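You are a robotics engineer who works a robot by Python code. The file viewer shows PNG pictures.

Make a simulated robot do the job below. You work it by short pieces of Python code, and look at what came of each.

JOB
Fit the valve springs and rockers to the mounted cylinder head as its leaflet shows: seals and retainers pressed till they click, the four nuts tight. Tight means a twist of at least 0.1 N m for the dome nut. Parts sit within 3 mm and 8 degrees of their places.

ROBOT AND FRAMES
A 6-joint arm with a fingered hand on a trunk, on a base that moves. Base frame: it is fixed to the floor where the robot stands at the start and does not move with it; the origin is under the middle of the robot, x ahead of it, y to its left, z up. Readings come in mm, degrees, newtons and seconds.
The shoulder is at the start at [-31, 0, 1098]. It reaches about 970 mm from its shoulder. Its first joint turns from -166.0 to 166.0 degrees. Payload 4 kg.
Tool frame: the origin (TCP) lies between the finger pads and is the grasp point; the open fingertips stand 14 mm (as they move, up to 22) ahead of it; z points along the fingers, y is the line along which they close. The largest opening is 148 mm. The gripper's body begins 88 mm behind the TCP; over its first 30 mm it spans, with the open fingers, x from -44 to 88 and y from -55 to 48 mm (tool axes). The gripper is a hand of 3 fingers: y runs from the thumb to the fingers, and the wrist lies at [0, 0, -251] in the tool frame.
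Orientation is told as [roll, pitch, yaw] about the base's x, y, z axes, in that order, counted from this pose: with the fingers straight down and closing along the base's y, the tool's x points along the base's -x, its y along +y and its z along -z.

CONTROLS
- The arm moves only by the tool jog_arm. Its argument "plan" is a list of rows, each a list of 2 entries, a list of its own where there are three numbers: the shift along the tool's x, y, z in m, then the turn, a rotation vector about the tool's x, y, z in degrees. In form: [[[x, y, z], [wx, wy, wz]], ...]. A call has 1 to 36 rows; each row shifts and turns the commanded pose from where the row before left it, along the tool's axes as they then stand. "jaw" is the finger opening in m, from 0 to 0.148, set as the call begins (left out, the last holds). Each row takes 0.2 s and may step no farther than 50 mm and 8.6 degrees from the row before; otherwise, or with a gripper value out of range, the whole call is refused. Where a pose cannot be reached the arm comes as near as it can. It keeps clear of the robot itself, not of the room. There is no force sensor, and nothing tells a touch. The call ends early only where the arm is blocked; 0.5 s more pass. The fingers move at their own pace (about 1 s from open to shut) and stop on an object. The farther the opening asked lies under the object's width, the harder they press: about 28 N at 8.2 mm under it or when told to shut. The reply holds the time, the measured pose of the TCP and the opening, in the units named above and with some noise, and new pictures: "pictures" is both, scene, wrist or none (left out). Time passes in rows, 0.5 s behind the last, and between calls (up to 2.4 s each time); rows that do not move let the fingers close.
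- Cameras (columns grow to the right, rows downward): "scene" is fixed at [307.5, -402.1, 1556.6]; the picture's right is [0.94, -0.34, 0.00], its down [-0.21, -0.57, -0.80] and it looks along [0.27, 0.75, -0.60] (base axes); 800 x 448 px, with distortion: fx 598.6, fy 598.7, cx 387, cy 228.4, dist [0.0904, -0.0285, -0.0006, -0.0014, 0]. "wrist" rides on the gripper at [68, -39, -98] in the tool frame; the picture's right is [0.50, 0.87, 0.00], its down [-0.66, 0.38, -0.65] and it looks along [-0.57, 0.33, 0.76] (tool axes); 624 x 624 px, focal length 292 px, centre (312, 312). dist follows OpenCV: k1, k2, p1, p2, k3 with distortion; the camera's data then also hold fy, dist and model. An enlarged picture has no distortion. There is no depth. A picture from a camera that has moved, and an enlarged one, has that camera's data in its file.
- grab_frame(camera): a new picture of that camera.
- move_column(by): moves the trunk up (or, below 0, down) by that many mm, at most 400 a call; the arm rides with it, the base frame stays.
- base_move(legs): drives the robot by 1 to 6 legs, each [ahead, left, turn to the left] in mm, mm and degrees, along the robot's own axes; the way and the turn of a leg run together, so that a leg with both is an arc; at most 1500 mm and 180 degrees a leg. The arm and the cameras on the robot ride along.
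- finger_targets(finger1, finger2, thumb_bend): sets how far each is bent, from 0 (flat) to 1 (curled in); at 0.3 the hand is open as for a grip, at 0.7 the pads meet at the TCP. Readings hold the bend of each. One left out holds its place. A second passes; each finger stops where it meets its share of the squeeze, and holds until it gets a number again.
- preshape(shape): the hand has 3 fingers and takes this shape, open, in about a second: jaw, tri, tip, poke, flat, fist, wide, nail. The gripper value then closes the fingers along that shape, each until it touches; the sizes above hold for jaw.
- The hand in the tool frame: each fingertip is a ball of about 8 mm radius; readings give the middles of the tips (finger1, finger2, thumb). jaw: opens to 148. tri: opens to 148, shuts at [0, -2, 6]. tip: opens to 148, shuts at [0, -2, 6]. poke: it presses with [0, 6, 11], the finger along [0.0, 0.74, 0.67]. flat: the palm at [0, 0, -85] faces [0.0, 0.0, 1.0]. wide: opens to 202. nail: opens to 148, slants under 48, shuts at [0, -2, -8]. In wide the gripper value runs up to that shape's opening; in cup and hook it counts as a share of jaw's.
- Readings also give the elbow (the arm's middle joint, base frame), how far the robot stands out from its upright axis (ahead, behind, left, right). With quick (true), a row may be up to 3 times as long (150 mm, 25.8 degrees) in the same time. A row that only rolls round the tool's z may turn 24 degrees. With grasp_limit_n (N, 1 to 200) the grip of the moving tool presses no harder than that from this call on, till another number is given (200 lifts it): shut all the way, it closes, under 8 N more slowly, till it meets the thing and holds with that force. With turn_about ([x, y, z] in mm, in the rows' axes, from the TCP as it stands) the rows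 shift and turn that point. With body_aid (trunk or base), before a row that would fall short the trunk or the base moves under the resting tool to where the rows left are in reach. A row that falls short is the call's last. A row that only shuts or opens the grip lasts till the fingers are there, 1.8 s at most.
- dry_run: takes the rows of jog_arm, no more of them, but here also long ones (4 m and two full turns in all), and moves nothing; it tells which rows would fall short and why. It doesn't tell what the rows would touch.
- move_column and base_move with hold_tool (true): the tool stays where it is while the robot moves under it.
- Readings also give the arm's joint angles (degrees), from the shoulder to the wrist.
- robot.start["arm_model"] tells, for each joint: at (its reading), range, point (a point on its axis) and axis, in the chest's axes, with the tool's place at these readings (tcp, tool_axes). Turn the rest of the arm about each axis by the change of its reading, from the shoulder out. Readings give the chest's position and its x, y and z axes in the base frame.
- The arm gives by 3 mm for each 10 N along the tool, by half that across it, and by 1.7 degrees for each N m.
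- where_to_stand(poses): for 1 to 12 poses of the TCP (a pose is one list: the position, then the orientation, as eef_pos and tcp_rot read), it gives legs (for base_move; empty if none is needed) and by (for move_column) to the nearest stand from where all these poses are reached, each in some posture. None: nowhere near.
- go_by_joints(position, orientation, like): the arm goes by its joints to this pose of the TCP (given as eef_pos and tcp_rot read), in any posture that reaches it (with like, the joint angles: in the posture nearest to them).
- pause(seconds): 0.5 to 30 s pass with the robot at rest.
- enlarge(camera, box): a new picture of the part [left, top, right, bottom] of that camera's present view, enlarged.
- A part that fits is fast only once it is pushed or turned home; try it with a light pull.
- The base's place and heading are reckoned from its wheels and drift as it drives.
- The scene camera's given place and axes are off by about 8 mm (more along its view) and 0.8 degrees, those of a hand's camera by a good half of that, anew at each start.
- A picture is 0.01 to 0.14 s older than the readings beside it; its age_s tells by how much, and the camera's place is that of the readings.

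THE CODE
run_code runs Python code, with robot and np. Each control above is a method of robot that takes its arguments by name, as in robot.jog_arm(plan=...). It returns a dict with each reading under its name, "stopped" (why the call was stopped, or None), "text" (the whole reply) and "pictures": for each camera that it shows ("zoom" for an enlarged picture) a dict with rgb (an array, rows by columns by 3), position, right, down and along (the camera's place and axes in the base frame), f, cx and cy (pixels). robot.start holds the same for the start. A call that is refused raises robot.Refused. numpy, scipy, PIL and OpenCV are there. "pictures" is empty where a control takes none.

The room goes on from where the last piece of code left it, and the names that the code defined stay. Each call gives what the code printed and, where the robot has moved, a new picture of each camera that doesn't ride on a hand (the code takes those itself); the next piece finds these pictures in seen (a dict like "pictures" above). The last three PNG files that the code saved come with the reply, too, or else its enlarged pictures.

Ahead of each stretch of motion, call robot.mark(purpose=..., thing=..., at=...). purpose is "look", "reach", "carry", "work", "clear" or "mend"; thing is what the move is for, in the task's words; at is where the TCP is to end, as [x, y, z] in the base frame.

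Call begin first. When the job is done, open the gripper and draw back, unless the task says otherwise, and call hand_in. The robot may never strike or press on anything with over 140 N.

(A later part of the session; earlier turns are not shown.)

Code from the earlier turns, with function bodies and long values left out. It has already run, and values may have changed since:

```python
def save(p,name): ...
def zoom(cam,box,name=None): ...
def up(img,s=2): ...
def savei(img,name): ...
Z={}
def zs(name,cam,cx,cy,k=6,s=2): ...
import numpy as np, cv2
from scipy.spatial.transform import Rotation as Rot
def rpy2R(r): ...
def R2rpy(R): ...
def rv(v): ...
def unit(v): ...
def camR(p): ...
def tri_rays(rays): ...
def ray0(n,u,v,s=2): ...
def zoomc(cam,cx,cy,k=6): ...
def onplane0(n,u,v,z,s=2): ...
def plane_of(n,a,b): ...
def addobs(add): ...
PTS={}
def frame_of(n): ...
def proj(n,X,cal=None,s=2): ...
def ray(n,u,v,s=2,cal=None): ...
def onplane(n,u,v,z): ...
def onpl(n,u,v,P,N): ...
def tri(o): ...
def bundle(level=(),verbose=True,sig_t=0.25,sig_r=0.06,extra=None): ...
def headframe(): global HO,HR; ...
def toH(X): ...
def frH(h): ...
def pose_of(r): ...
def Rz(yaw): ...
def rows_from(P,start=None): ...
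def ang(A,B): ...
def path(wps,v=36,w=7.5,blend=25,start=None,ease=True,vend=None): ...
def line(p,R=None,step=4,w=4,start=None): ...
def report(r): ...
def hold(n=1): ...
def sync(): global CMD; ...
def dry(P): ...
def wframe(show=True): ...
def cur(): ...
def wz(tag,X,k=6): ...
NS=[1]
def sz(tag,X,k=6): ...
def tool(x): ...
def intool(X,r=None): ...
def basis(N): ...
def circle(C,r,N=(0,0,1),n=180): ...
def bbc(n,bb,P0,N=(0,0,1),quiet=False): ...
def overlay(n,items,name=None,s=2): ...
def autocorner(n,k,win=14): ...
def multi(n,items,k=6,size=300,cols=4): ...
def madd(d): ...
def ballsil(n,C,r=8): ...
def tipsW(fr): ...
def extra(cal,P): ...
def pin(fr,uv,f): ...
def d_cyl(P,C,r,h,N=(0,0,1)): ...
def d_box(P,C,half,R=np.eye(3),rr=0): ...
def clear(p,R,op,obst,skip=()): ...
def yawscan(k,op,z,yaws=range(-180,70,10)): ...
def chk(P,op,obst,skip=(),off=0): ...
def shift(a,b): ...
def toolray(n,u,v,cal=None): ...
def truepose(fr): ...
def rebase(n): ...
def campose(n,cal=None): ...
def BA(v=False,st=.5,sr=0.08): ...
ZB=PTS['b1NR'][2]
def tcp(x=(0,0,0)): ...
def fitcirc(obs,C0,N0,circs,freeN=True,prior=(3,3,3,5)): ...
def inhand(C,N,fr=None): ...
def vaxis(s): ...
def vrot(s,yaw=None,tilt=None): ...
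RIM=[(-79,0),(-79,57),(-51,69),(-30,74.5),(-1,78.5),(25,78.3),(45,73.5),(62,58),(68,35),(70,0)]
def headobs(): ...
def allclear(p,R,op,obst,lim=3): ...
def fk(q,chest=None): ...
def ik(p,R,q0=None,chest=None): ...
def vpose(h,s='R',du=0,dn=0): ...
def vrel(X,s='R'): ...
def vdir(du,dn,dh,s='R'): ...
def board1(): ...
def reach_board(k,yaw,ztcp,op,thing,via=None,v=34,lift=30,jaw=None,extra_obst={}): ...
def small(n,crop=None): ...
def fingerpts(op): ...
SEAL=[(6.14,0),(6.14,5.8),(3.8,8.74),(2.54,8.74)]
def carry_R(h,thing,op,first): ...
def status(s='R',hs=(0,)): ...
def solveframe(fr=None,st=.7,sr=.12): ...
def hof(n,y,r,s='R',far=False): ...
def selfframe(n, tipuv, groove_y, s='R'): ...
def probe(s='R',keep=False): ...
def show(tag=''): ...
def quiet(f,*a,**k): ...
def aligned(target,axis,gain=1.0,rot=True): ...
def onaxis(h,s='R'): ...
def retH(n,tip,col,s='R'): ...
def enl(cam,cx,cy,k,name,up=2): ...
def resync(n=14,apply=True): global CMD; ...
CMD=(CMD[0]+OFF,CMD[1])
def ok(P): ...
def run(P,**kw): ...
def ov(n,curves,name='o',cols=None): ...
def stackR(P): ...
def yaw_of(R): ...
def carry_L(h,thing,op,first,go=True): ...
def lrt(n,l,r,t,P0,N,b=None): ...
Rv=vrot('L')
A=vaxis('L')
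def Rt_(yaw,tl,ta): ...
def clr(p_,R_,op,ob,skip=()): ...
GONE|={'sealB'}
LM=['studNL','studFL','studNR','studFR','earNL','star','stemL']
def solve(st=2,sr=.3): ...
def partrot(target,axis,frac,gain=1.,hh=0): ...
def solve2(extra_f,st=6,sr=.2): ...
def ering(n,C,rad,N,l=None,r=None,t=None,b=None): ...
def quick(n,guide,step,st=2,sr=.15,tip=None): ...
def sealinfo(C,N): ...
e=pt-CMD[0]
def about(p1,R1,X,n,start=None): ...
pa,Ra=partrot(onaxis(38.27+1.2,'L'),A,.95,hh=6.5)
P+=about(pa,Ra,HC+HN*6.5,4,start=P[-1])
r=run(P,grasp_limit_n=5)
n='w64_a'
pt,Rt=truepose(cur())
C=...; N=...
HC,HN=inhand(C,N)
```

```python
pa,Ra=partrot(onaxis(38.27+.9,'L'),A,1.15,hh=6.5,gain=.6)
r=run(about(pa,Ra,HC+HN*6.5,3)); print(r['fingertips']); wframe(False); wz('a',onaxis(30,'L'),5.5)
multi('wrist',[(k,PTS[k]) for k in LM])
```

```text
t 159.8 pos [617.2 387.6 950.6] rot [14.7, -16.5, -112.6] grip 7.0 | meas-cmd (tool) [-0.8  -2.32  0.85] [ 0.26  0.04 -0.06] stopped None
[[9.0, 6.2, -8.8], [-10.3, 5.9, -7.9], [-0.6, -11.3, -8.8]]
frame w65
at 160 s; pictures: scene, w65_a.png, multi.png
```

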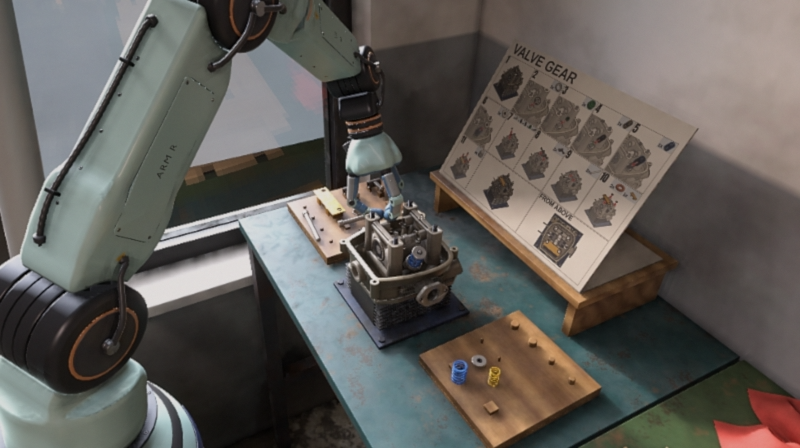

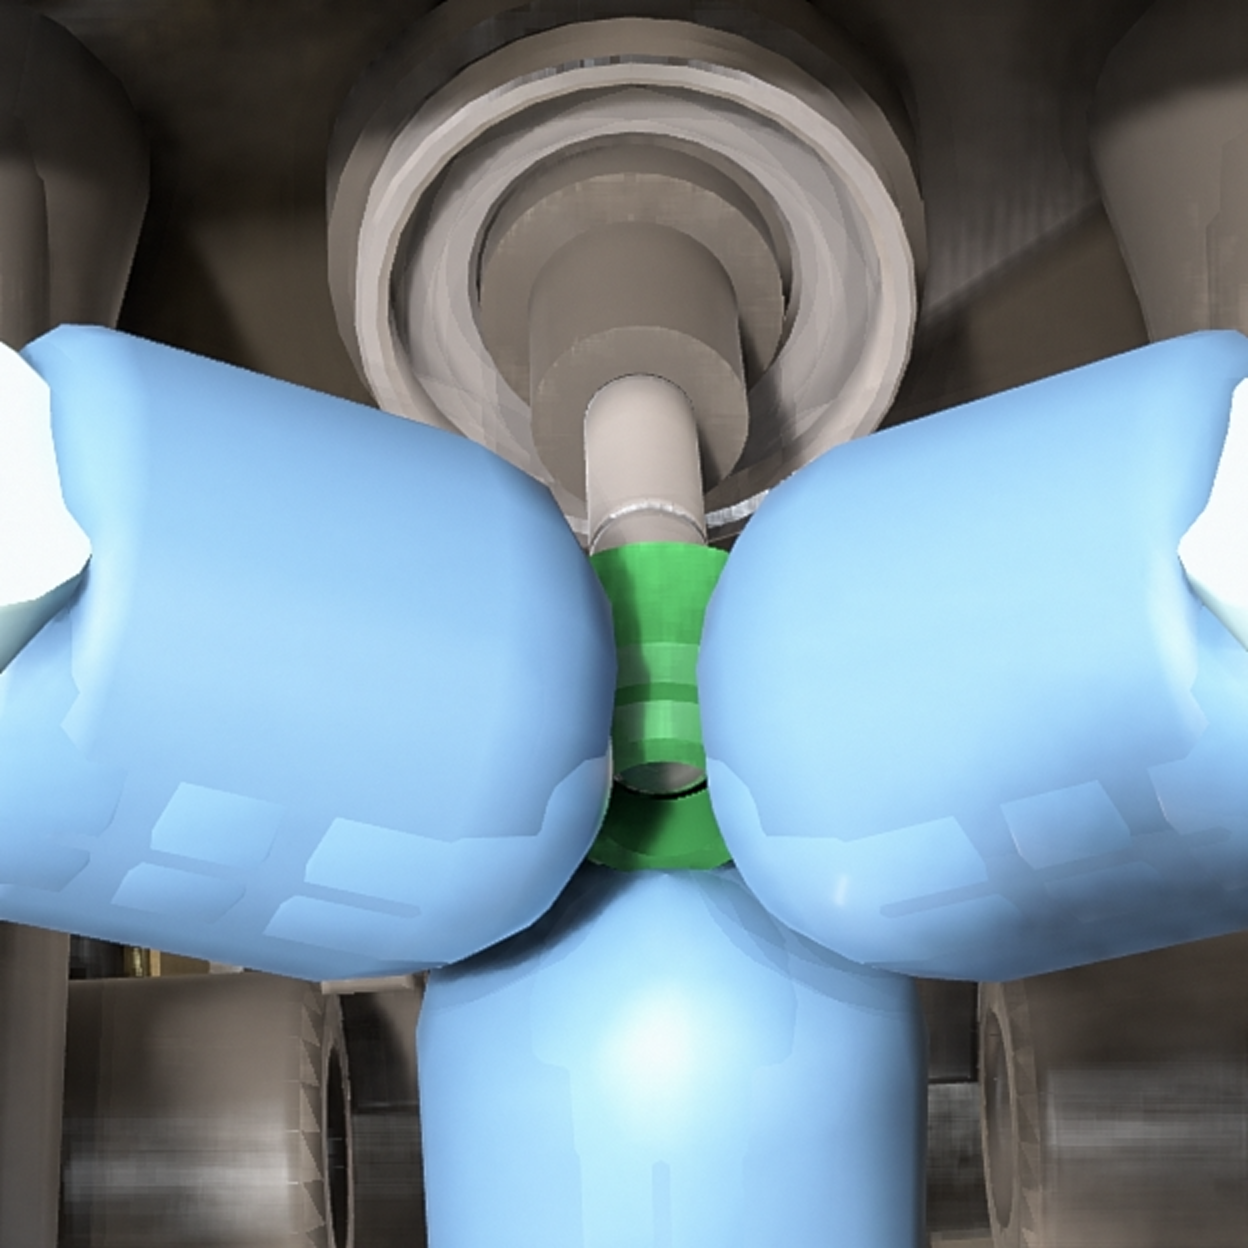

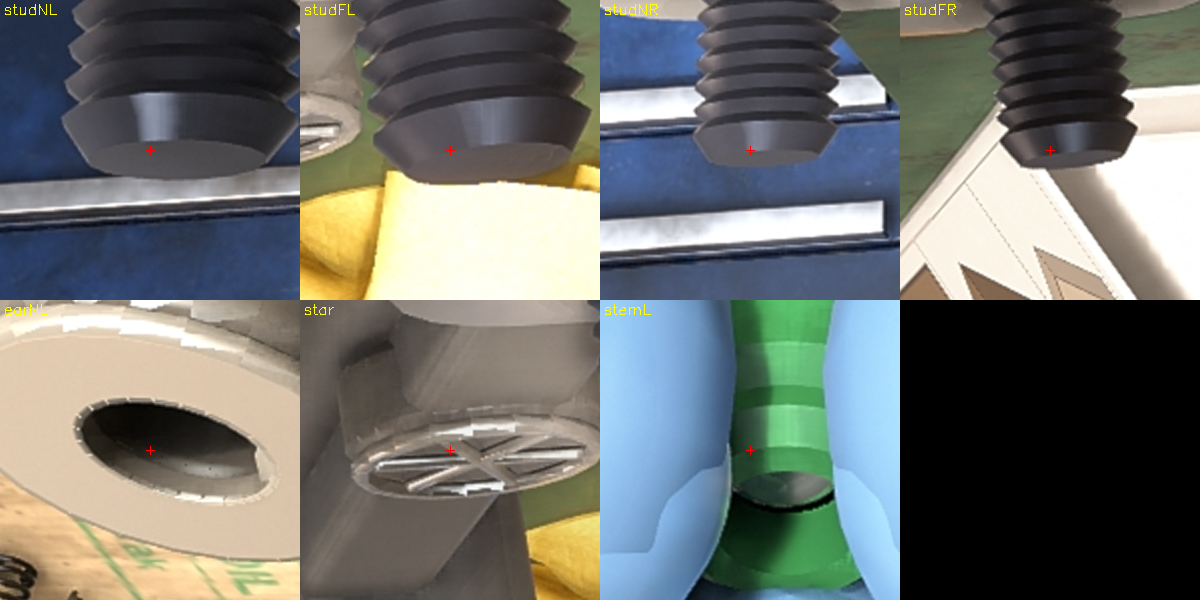

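```python
madd({'studNL':(178,160),'studFL':(487,163),'studNR':(767,158),'studFR':(1071,159),'star':(478,460),'earNL':(177,451)})
n='w65_a'
solve2(lambda:ering(n,PTS['guideL'],4.87,A,532,749,326)+ering(n,PTS['stepL'],7.08,A,481,785,173),st=3)
pt,Rt=truepose(cur()); print('true-cmd',vrel(PTS['padL']+pt-CMD[0],'L'))
C,N=fitcirc([(n,0,(660,542)),(n,0,(592,555)),(n,0,(728,552)),(n,1,(660,642)),(n,2,(660,738)),(n,2,(612,748)),(n,2,(705,746)),(n,2,(595,861)),(n,2,(730,863)),(n,3,(662,763)),(n,3,(615,777)),(n,3,(706,774)),(n,3,(660,857)),(n,3,(606,836)),(n,3,(720,836))],pt+Rt@np.array([-.9,0,4.4]),-Rt[:,2],SEAL,prior=(3,3,.7,15))
HC,HN=inhand(C,N); sealinfo(C,N)
ov(n,[circle(C+N*h,r_,N) for r_,h in SEAL]+[circle(PTS['stemL']-A*.7,2.48,A),circle(C+N*6.2,2.54,N)])
```

```text
w65 [-0.01  0.11  0.04 -1.08 -0.58 -0.54] res [ 1. -0.  1. -0.  1.  0.  0. -0. -1. -1. -1. -0. -0. -0. -1.  2. -2.  5.]
true-cmd [-1.2   0.14 -0.68]
res px [-0.  0.  0. -2.  1.  0. -0.  0.  0.  0.  0.  1. -1.  1.  1.] sd [0.24 0.13 0.3  0.45 0.88]
in hand [-0.7   0.66  4.34] axis [-0.05  0.05 -1.  ] tilt 4.1
seal bottom [ 0.3   0.07 32.22] lip [-0.08  0.87 38.66] top [-0.21  1.14 40.88] axis [-0.06  0.12  0.99]
at 160 s; pictures: o.png
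```

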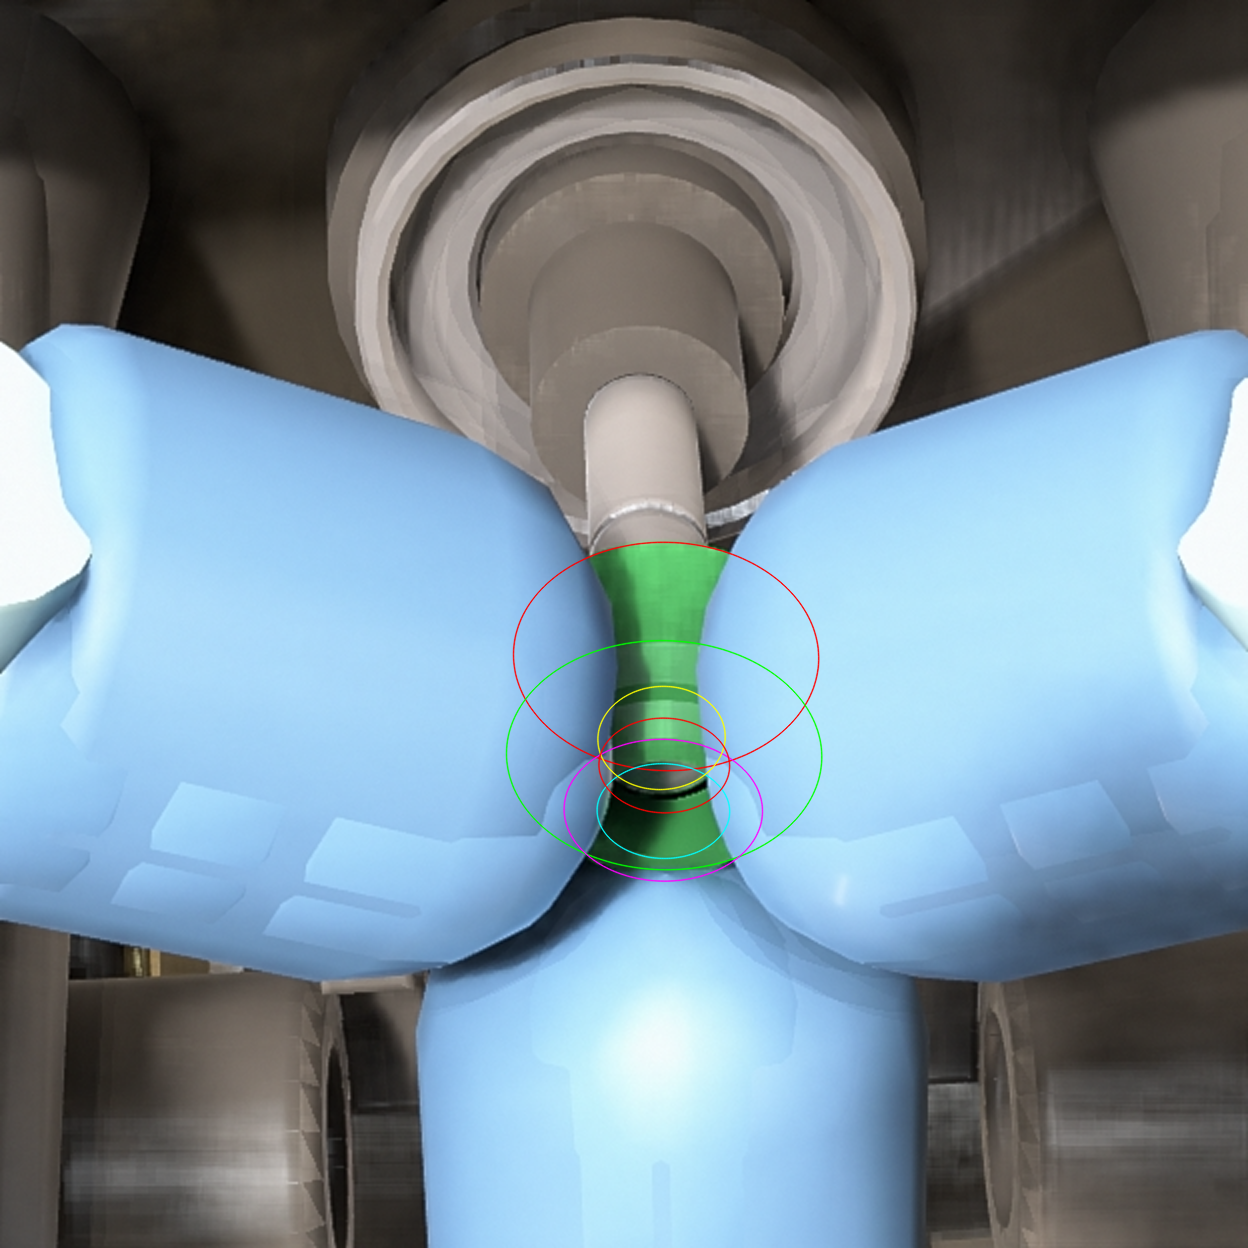

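```python
X=HC+HN*5.3
p1,R1=partrot(onaxis(37.5-1.3,'L')+vdir(0,.2,0,'L'),A,.3,hh=5.3); p2,R2=partrot(onaxis(37.5-3.2,'L')+vdir(0,.1,0,'L'),A,.7,hh=5.3)
r=run([(p1,R1),(p2,R2)]); print(r['fingertips']); wframe(False); wz('a',onaxis(30,'L'),5.5)
```

```text
t 160.7 pos [617.6 386.1 948.8] rot [15.9, -21.8, -114.2] grip 6.9 | meas-cmd (tool) [-1.53 -1.46 -0.04] [ 0.01 -0.04  0.25] stopped None
[[9.0, 6.2, -8.8], [-10.3, 5.9, -7.9], [-0.6, -11.3, -8.8]]
frame w66
at 161 s; pictures: scene, w66_a.png
```

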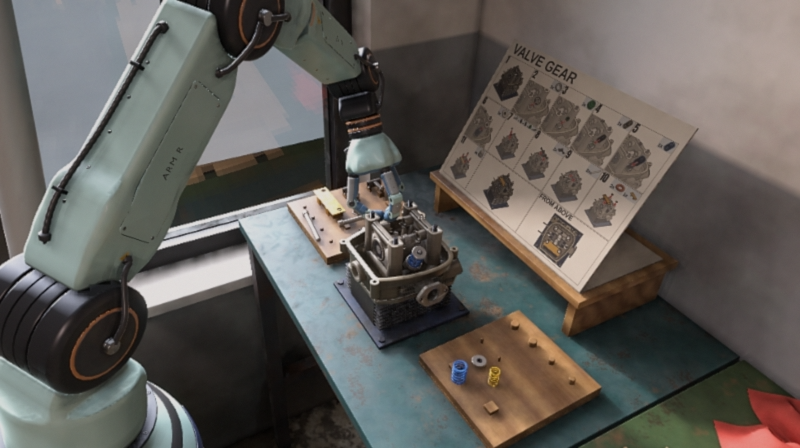

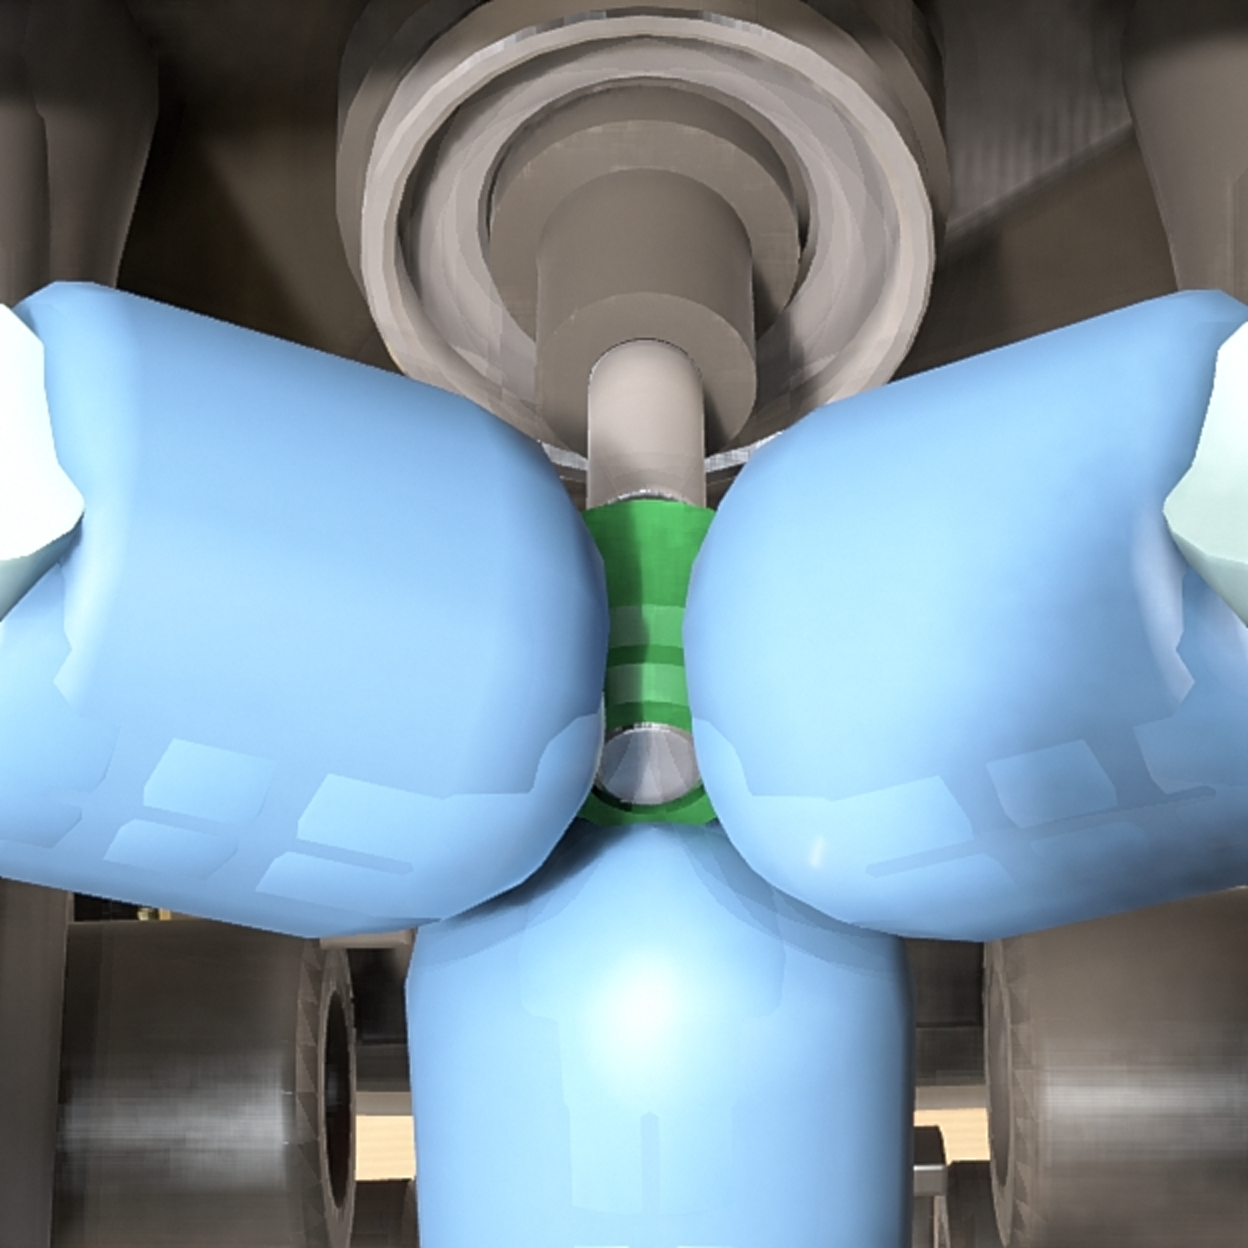

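```python
n='w66_a'; pt,Rt=quick(n,(537,757,292),(493,799,120))
hb=vrel(pt+Rt@HC,'L'); print('bottom',hb,'lip',vrel(pt+Rt@X,'L'))
robot.mark(purpose='carry',thing='valve seal',at=(CMD[0]-A*(hb[2]-7.7)).tolist())
r=run(line(CMD[0]-A*(hb[2]-14.8),CMD[1],step=3)); print(r['fingertips']); wframe(False); wz('a',onaxis(20,'L'),5.5)
```

```text
w66 [-0.06 -0.02 -0.01 -0.92  0.16 -0.5 ] [-1.  1. -3. -0.  1.  3.]
tcp [-0.12 -0.98 33.56]
bottom [ 0.27  0.1  29.27] lip [ 0.17  0.29 34.56]
t 162.0 pos [619.2 380.8 935.8] rot [16.0, -21.7, -114.1] grip 7.4 | meas-cmd (tool) [-0.71 -0.99 -0.39] [-0.13  0.08  0.19] stopped None
[[9.0, 6.2, -8.8], [-9.6, 7.2, -7.6], [-0.1, -11.1, -10.0]]
frame w67
at 162 s; pictures: scene, w67_a.png
```

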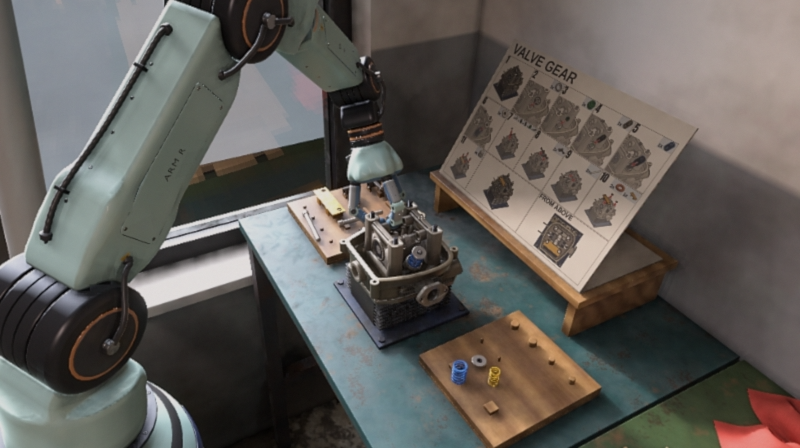

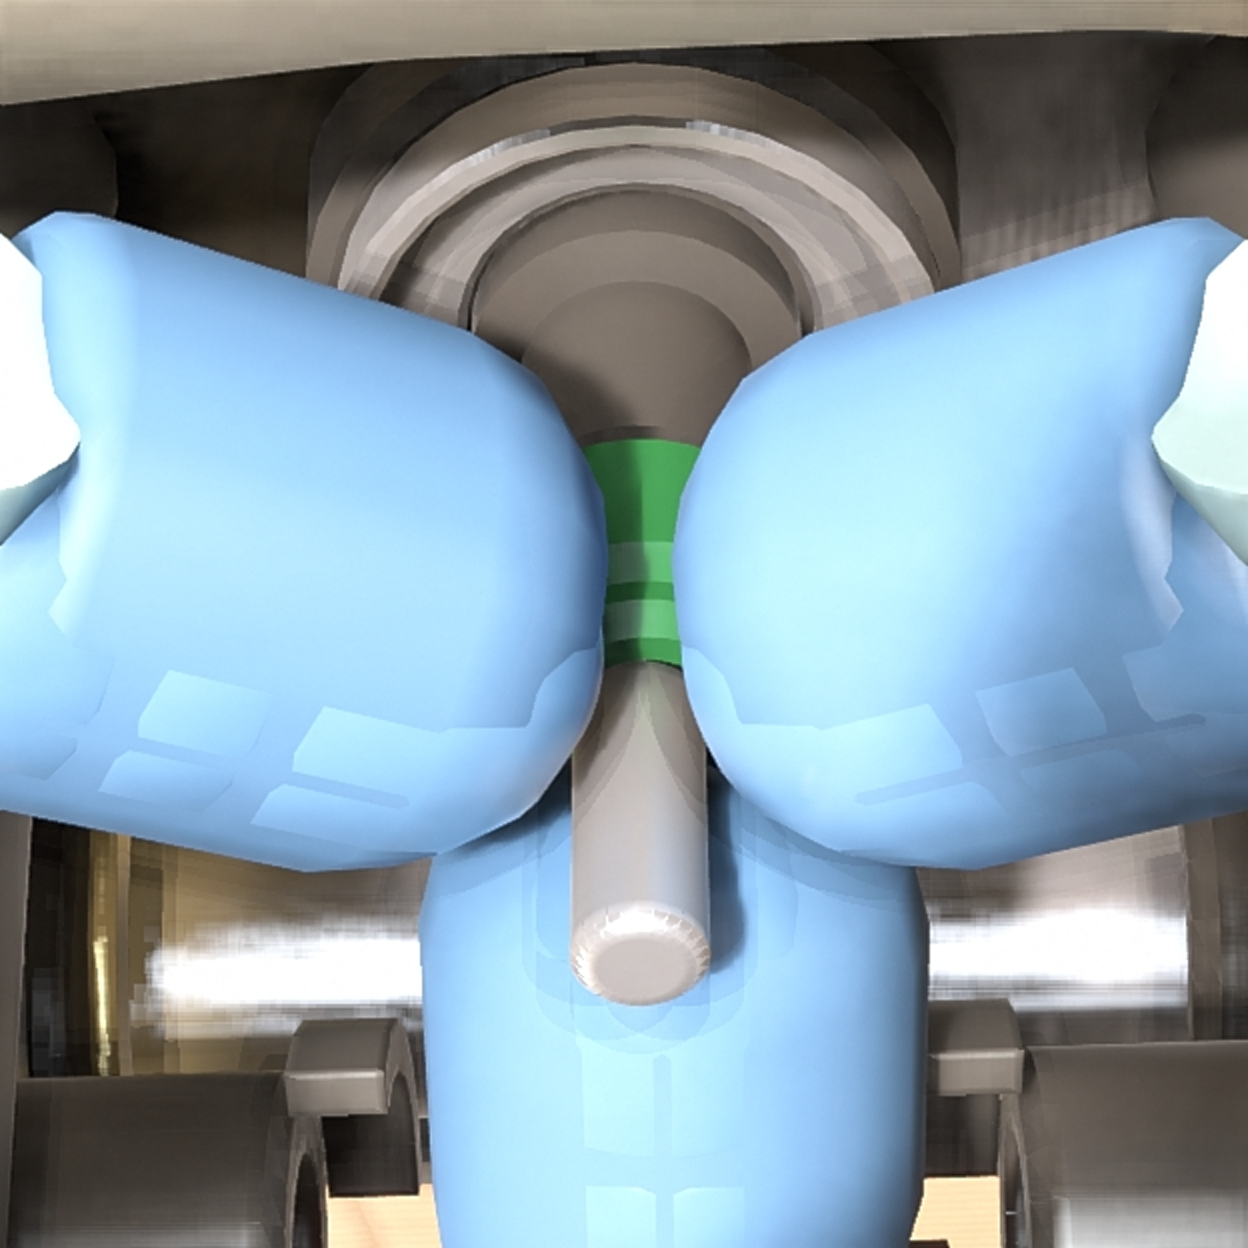

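```python
n='w67_a'; pt,Rt=quick(n,(None,None,426),(473,800,229),tip=np.array([641,965]))
print('bottom',vrel(pt+Rt@HC,'L'),'seal top',hof(n,636,3.8,'L'),hof(n,661,2.54,'L'))
e=pt-CMD[0]
for R_ in (CMD[1],Rv,vrot('L',-120,23)):
    p_=onaxis(7.7+5.3,'L')-R_@X; print(allclear(p_,R_,7,headobs(),4))
RIMw=np.array([frH(np.array([a,b*s_,-56.8])) for s_ in (-1,) for a,b in RIM]); print(RIM)
ov('w53',[np.array([frH(np.array([a,abs(b),-56.8])) for a,b in RIM])])
```

```text
w67 [-0.03 -0.15  0.06 -0.83 -0.06 -0.07] [-5. -0.  2.  5. -2.  1.]
tcp [ 0.24 -1.22 19.51]
bottom [ 0.64 -0.14 15.21] seal top 25.075026955463283 25.064521606383853
['cradleFL:f1.0 3.2', 'cradleNL:f1.0 2.0', 'rim:f2.0 -1.2']
['cradleFL:f1.0 2.8', 'cradleNL:f1.0 2.3', 'rim:f2.0 0.2']
['cradleFL:f1.0 2.8', 'cradleNL:f1.0 2.3', 'rim:f2.0 0.9']
[(-79, 0), (-79, 57), (-51, 69), (-30, 74.5), (-1, 78.5), (25, 78.3), (45, 73.5), (62, 58), (68, 35), (70, 0)]
at 162 s; pictures: o.png
```

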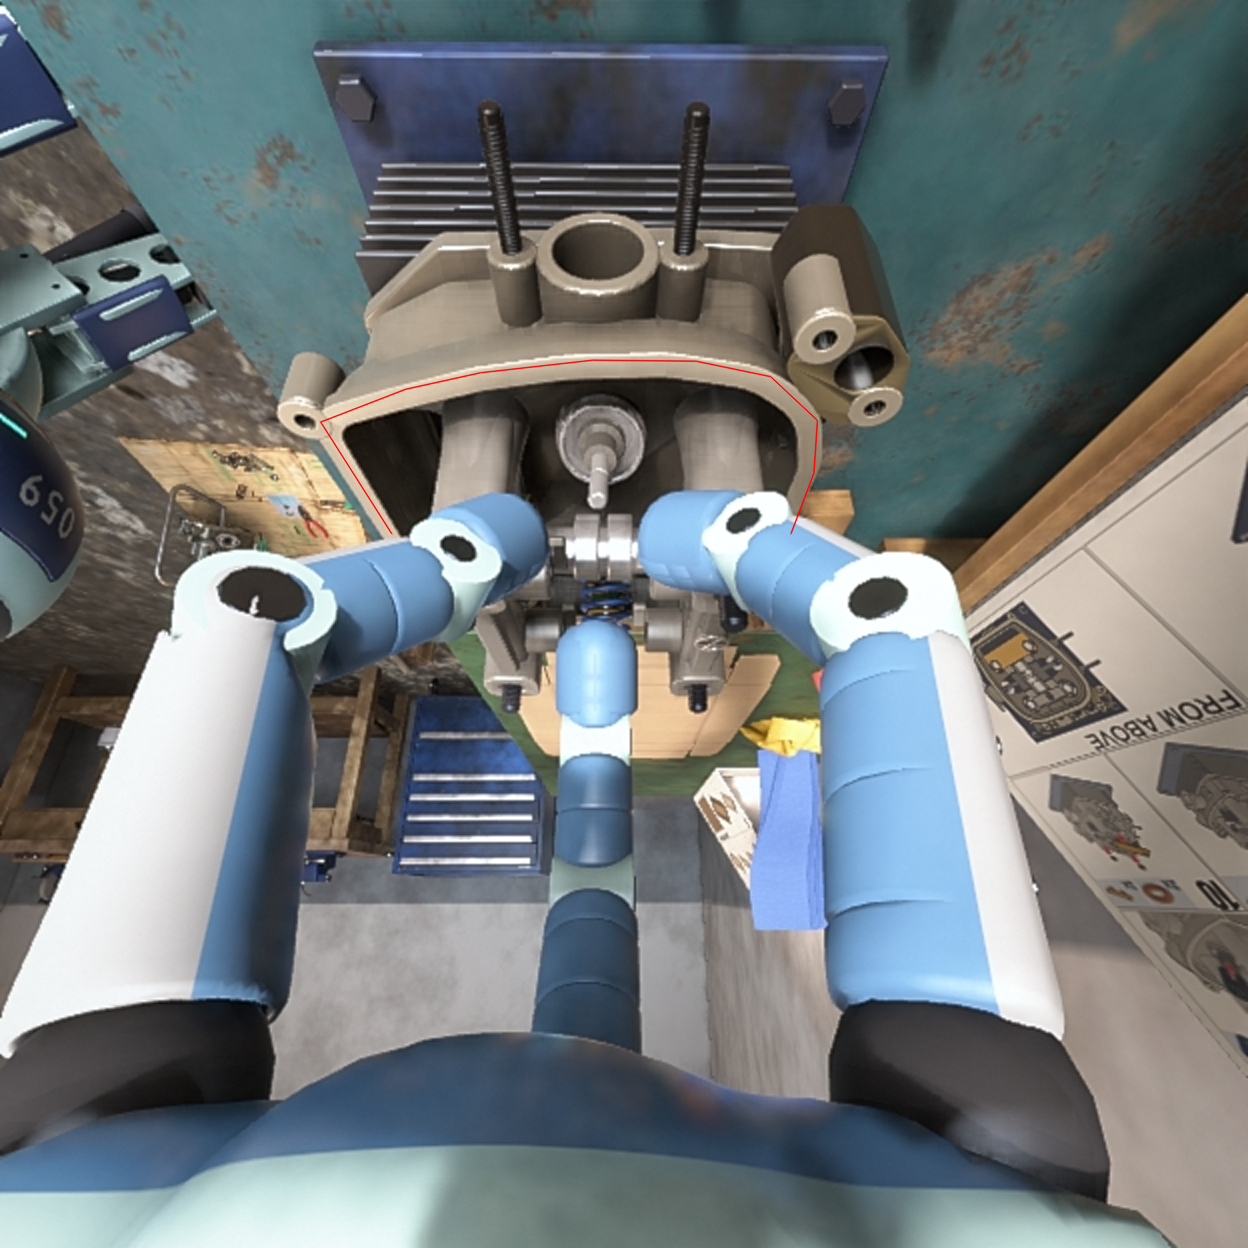

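```python
HC=np.array([HC[0],HC[1],3.3]); X=HC+HN*5.3
Rp=vrot('L',-120,23.3)
pp=lambda hb,R_:onaxis(hb+5.3,'L')-R_@X-e
robot.mark(purpose='work',thing='valve seal',at=pp(7.7,Rp).tolist())
P=[(pp(14,CMD[1]),CMD[1]),(pp(11.8,CMD[1]),CMD[1])]; P+=about(pp(7.7,Rp),Rp,X,2,start=P[-1])
r=run(P,grasp_limit_n=9); print(r['fingertips']); wframe(False); wz('a',onaxis(20,'L'),5.5)
```

```text
t 163.1 pos [619.  377.3 927.9] rot [12.3, -20.1, -113.5] grip 7.0 | meas-cmd (tool) [-0.69 -1.15 -0.2 ] [-0.23 -0.02 -0.22] stopped None
[[9.0, 6.2, -8.8], [-9.4, 6.1, -7.4], [0.0, -10.0, -8.8]]
frame w68
at 163 s; pictures: scene, w68_a.png
```

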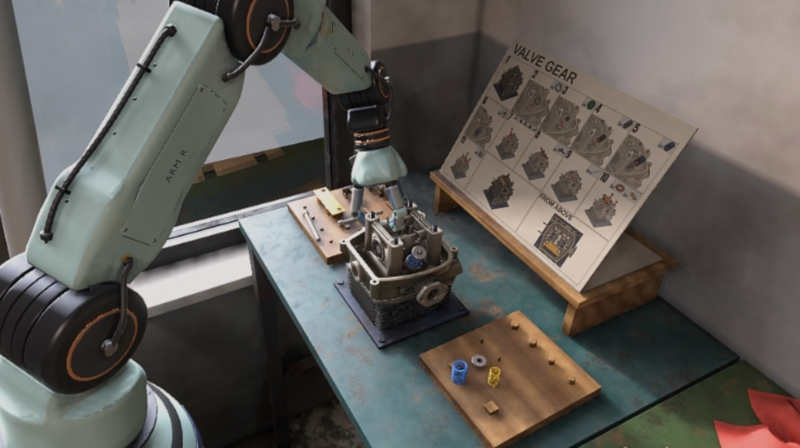

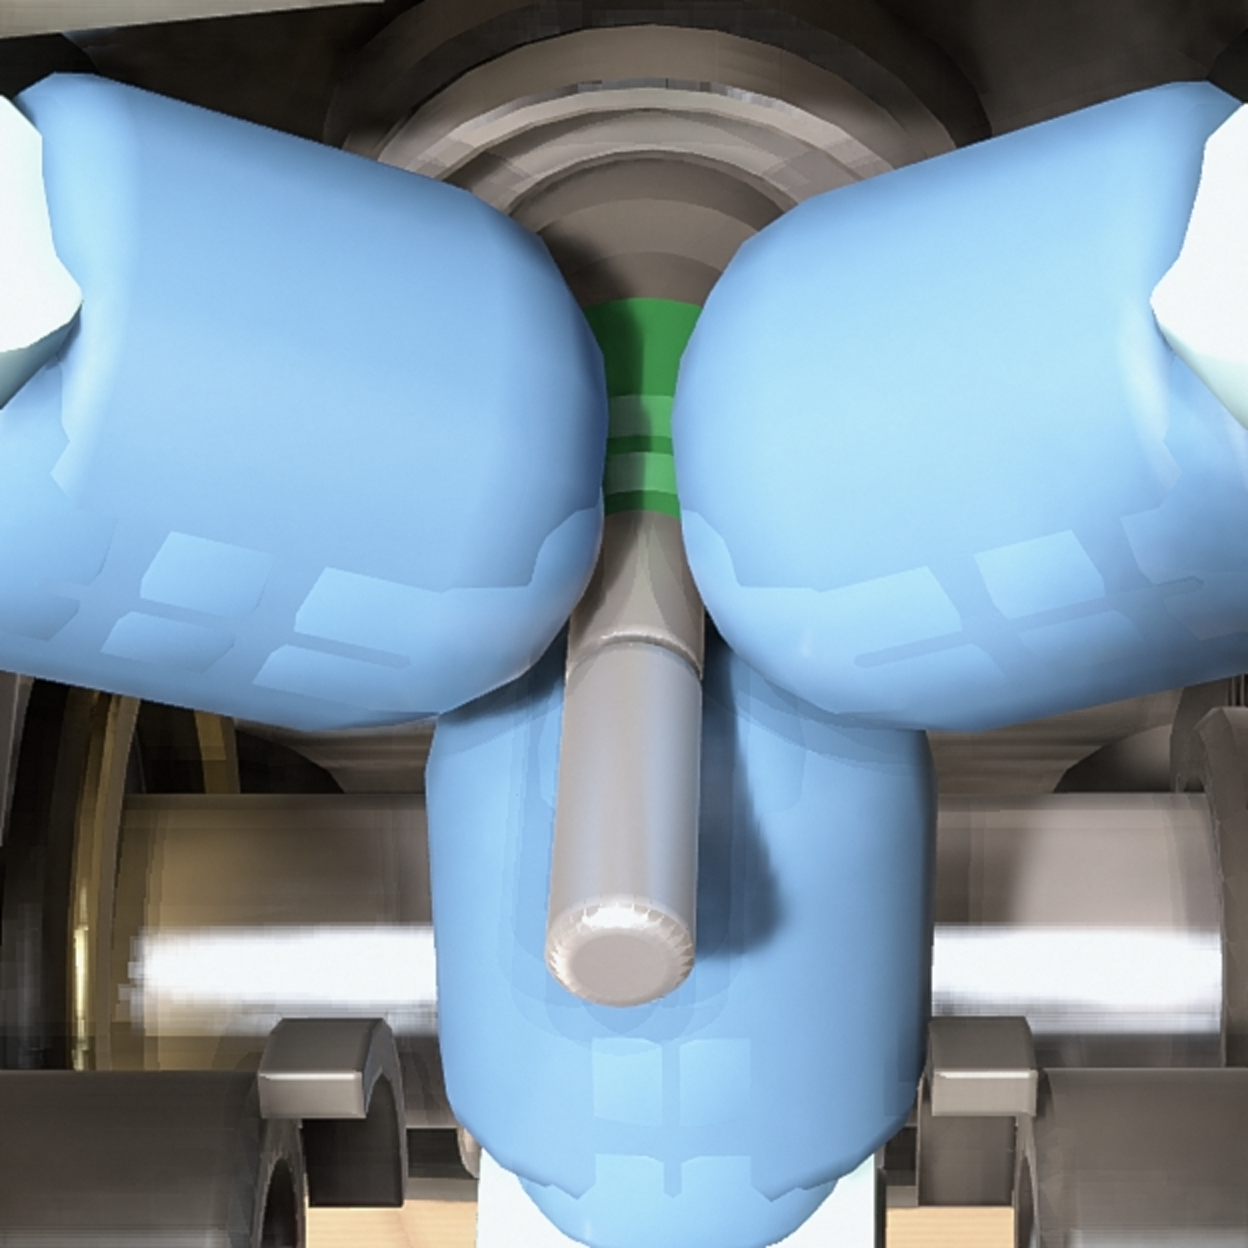

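```python
def sealH(n,tip,groove,top,stept=None):
    pt,Rt=quick(n,None,(None,None,stept) if stept else None,st=6,sr=.08,tip=np.array(tip))
    g=hof(n,groove,2.48,'L'); t=hof(n,top,2.5,'L'); print('groove %.2f seal top %.2f -> by groove %.2f'%(g,t,24.3-(g-t))); return pt
sealH('w68_a',(619,965),638,511,199)
SB=CMD[0].copy()
r=run(line(SB-A*6.5,CMD[1],step=2.2)+hold(0) if False else line(SB-A*6.5,CMD[1],step=2.2)); print(r['fingertips']); wframe(False); wz('a',onaxis(26,'L'),5.5)
```

```text
w68 [-0.02 -0.    0.   -0.67  0.92 -0.07] [ 1. -0. -0.]
tcp [-0.46 -0.39 11.01]
groove 24.79 seal top 17.57 -> by groove 17.08
t 163.8 pos [618.2 377.4 925.6] rot [12.3, -19.8, -113.5] grip 8.5 | meas-cmd (tool) [ 0.03 -2.46 -4.67] [-0.22  0.27 -0.16] stopped None
[[9.0, 6.2, -8.8], [-9.4, 6.8, -8.8], [-0.4, -10.2, -9.3]]
frame w69
at 164 s; pictures: scene, w69_a.png
```

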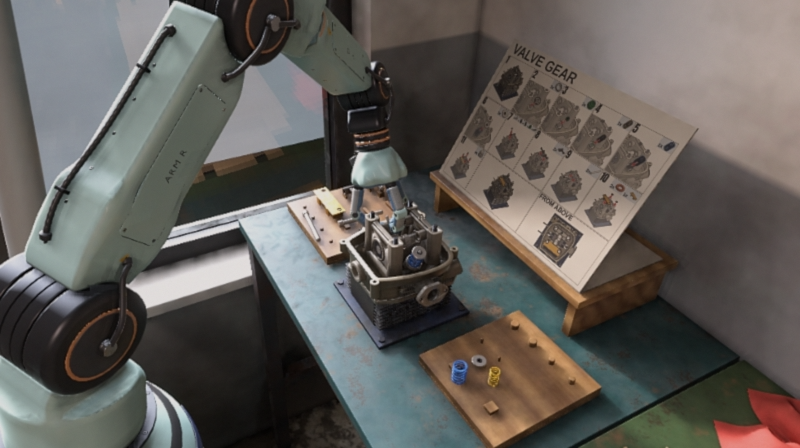

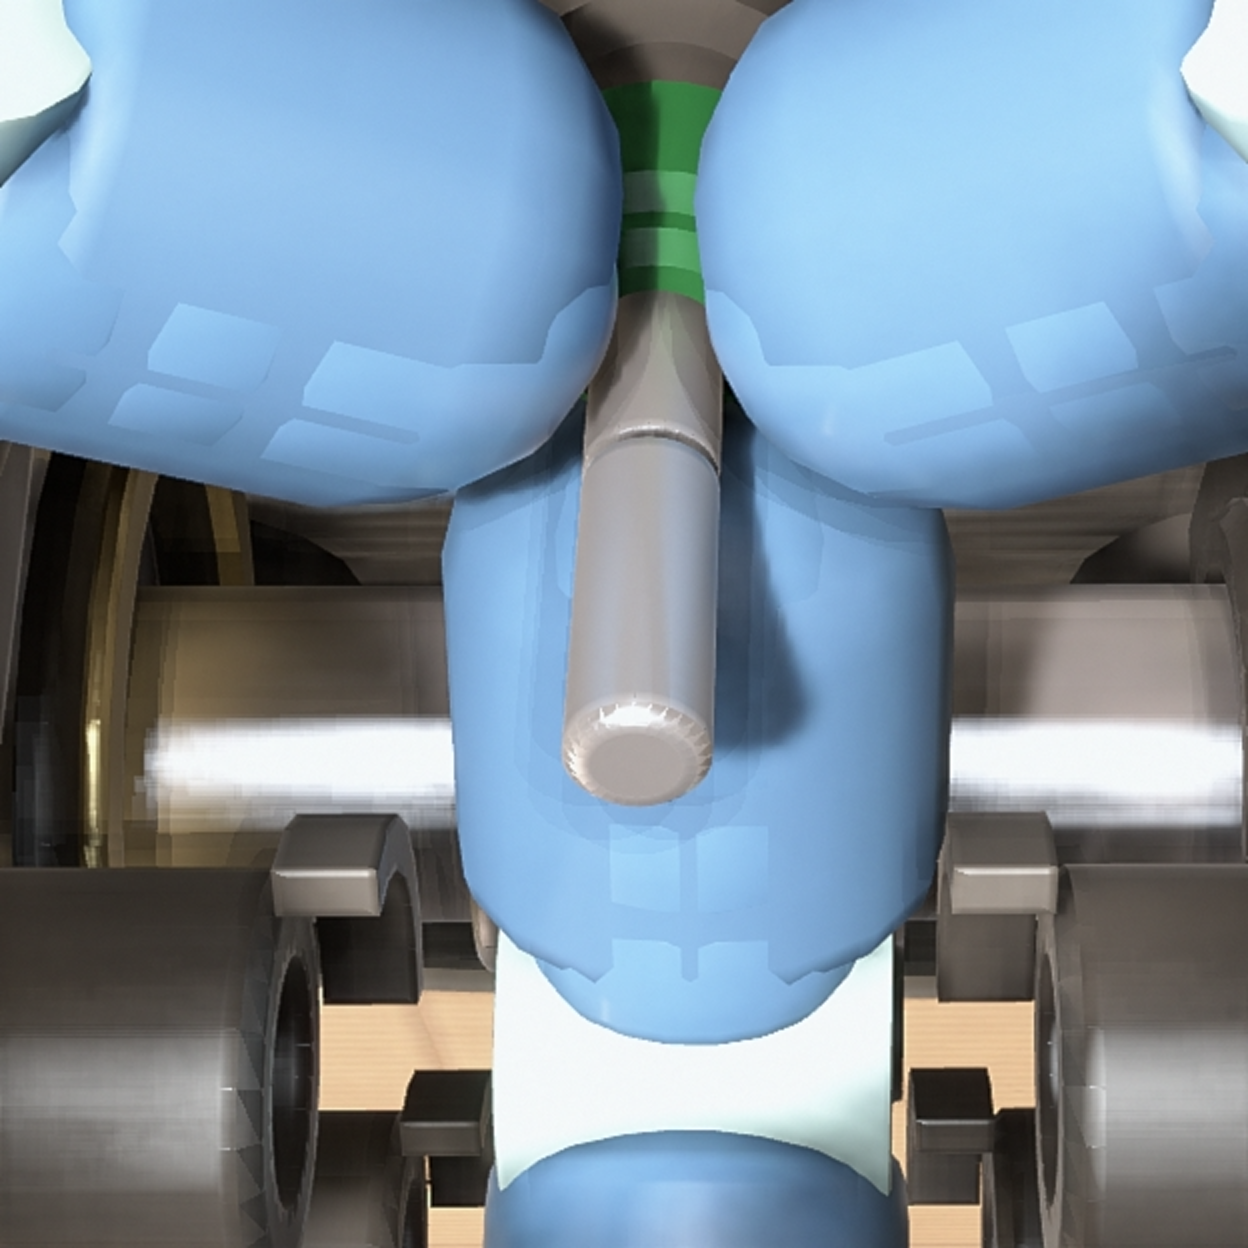

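```python
sealH('w69_a',(636,764),435,291,None)
print([k for k in Z if k[:3] in ('w20','w21','w22','w23')])
```

```text
w69 [-0.   -0.   -0.   -0.73  0.09  5.68] [-0.  0.]
tcp [-0.52 -1.25 10.24]
groove 24.80 seal top 16.65 -> by groove 16.15
['w20', 'w20_a', 'w21', 'w21_a', 'w22', 'w22_a', 'w23', 'w23_a']
at 164 s; pictures: none, as the robot has not moved
```

```python
r=run([(SB-A*3.5,CMD[1]),(SB-A*.8,CMD[1]),(SB+A*.5,CMD[1]),(SB+A*1.6,CMD[1])],grasp_limit_n=4.5); print(r['fingertips']); wframe(False); wz('a',onaxis(24,'L'),5.5)
```

```text
t 164.8 pos [619.2 377.3 927.2] rot [12.1, -20.2, -113.6] grip 7.8 | meas-cmd (tool) [-0.41 -1.08  2.06] [ 0.01 -0.14 -0.15] stopped None
[[9.0, 6.2, -8.8], [-10.1, 7.7, -7.7], [-0.1, -11.3, -10.3]]
frame w70
at 165 s; pictures: scene, w70_a.png
```

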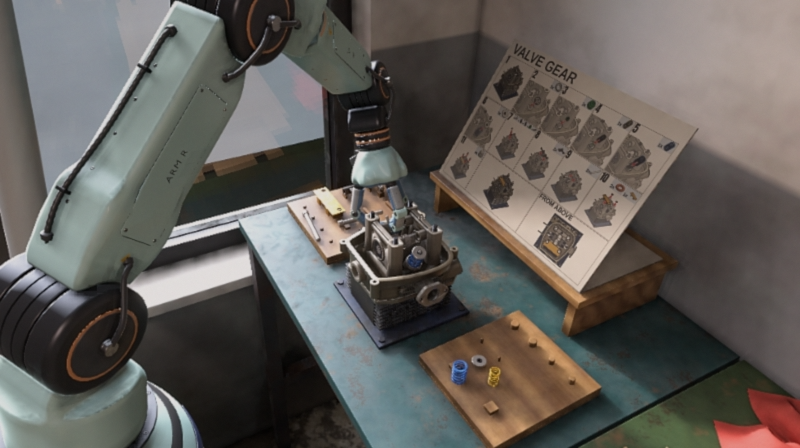

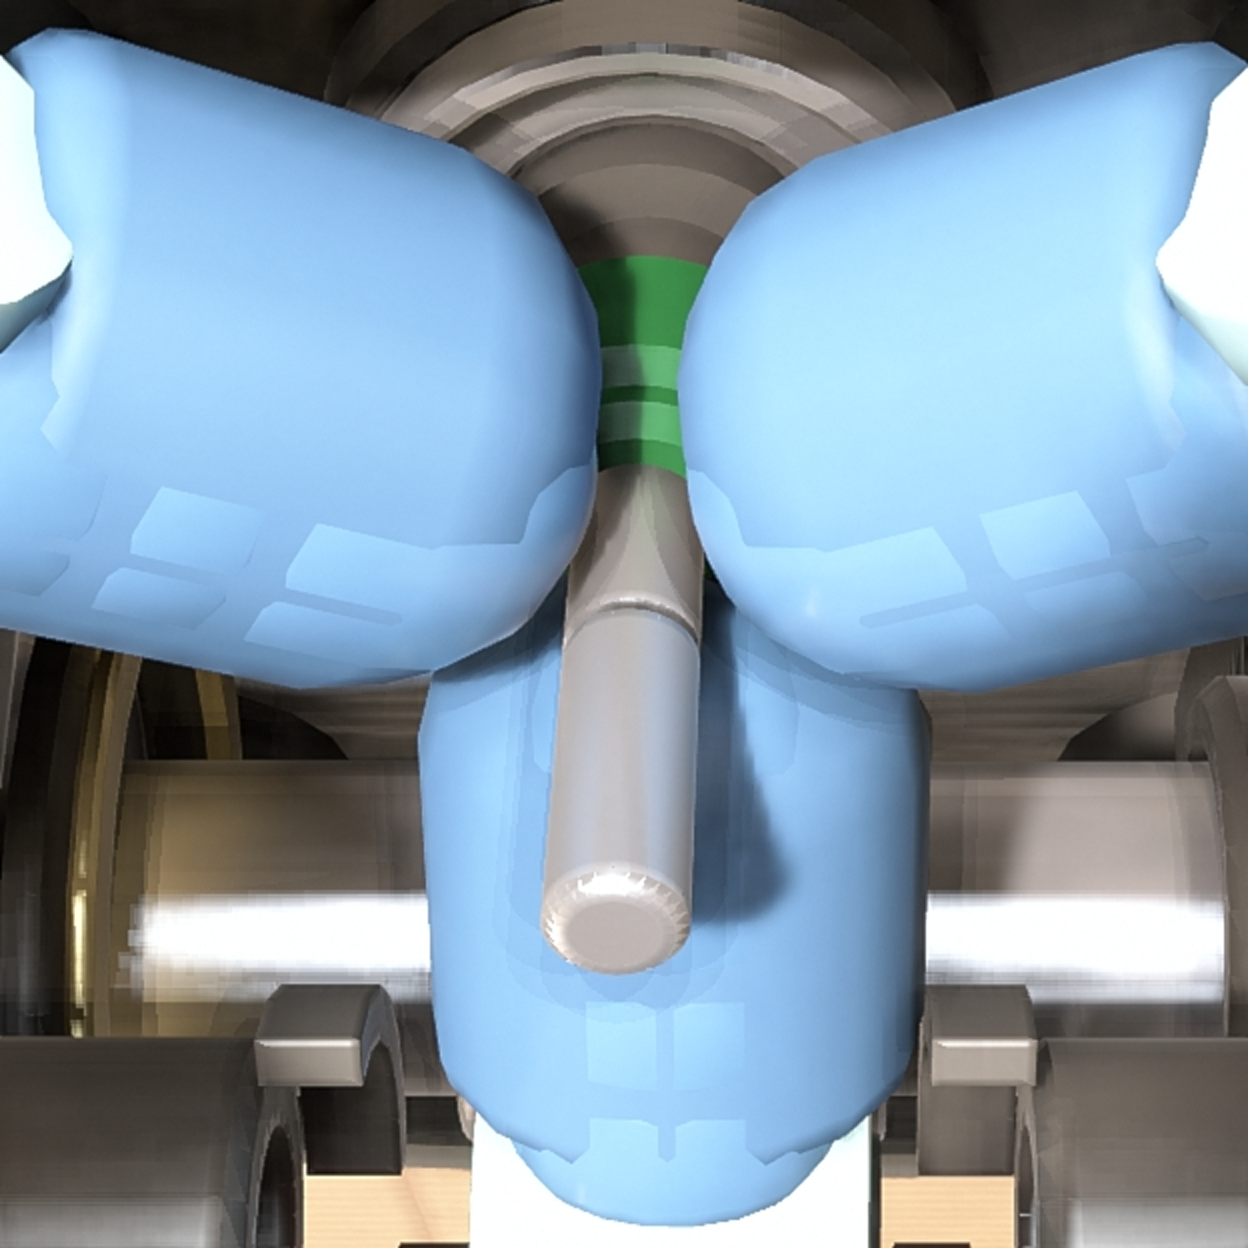

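```python
sealH('w70_a',(614,932),608,465,163)
yawscan('yelA',26,ZB+12.5,range(-150,-60,6))
yawscan('blueB',32,ZB+17,range(-150,-60,6))
GONE|={'yelA','blueB'}
yawscan('retA',33,ZB+7,range(-150,-60,6))
GONE-={'yelA','blueB'}
```

```text
w70 [-0.02 -0.    0.   -0.44  0.91 -2.09] [ 1. -0. -0.]
tcp [-0.23 -0.4  10.59]
groove 25.03 seal top 16.91 -> by groove 16.18
yelA [(-150, 6.8, 'retA:f2.0'), (-144, 4.5, 'blueB:f2.1'), (-138, -0.1, 'blueB:f2.1'), (-132, -4.5, 'blueB:f2.1'), (-126, -8.1, 'blueB:f2.1'), (-120, -9.9, 'blueB:f2.1'), (-114, -9.9, 'blueB:f2.1'), (-108, -9.1, 'blueB:f2.1'), (-102, -5.8, 'blueB:f2.1'), (-96, -1.6, 'blueB:f2.1'), (-90, 3.0, 'blueB:f2.1'), (-84, 7.7, 'blueB:f2.1'), (-78, 6.9, 'retA:f0.0'), (-72, 6.0, 'retA:f0.0'), (-66, 5.5, 'retA:f0.0')]
blueB [(-150, 7.1, 'yelA:f0.0'), (-144, 11.0, 'retA:f0.0'), (-138, 10.6, 'retA:f0.0'), (-132, 10.4, 'retA:f0.0'), (-126, 10.4, 'retA:f0.0'), (-120, 10.7, 'retA:f0.0'), (-114, 11.3, 'retA:f0.0'), (-108, 11.1, 'blk2:f0.0'), (-102, 10.8, 'blk2:f0.0'), (-96, 10.6, 'blk2:f0.0'), (-90, 10.5, 'blk2:f0.0'), (-84, 8.6, 'yelA:f1.0'), (-78, 4.1, 'yelA:f1.0'), (-72, -0.0, 'yelA:f1.0'), (-66, -3.1, 'yelA:f1.0')]
retA [(-150, 1.5, 'peg5:f0.0'), (-144, 2.5, 'peg5:f0.0'), (-138, 4.3, 'peg5:f0.0'), (-132, 6.5, 'peg5:f0.0'), (-126, 5.2, 'blk2:f2.0'), (-120, 3.6, 'blk2:f2.0'), (-114, 2.8, 'blk2:f2.0'), (-108, 2.3, 'blk2:f2.0'), (-102, 2.0, 'blk2:f2.0'), (-96, 1.7, 'blk2:f2.0'), (-90, 1.6, 'blk2:f2.0'), (-84, 1.7, 'blk2:f2.0'), (-78, 2.6, 'blk2:f2.0'), (-72, 4.2, 'blk2:f2.0'), (-66, 6.1, 'blk2:f2.0')]
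at 165 s; pictures: none, as the robot has not moved
```

```python
robot.mark(purpose='clear',thing='valve seal',at=(SB+A*40).tolist())
P=[(SB+A*.5,CMD[1]),(SB+A*1,CMD[1])]; P+=path([(SB+A*12,CMD[1]),(SB+A*40,Rv)],v=18,start=P[-1],blend=8)
r=run(P,jaw=0.014); wframe(False); wz('a',onaxis(20,'L'),5.5)
sz('b',PTS['yelA'],6); ov('s%d_b'%NS[0],[circle(PTS[k],r_) for k,r_ in [('yelA',7.9),('retA',11),('blueB',11)]])
```

```text
t 166.2 pos [616.7 395.  963.1] rot [13.2, -21.1, -114.0] grip 13.4 | meas-cmd (tool) [ 0.71 -1.59  0.36] [-0.2   0.2   0.02] stopped None
frame w71
s18_b
at 166 s; pictures: scene, w71_a.png, s18_b.png, o.png
```

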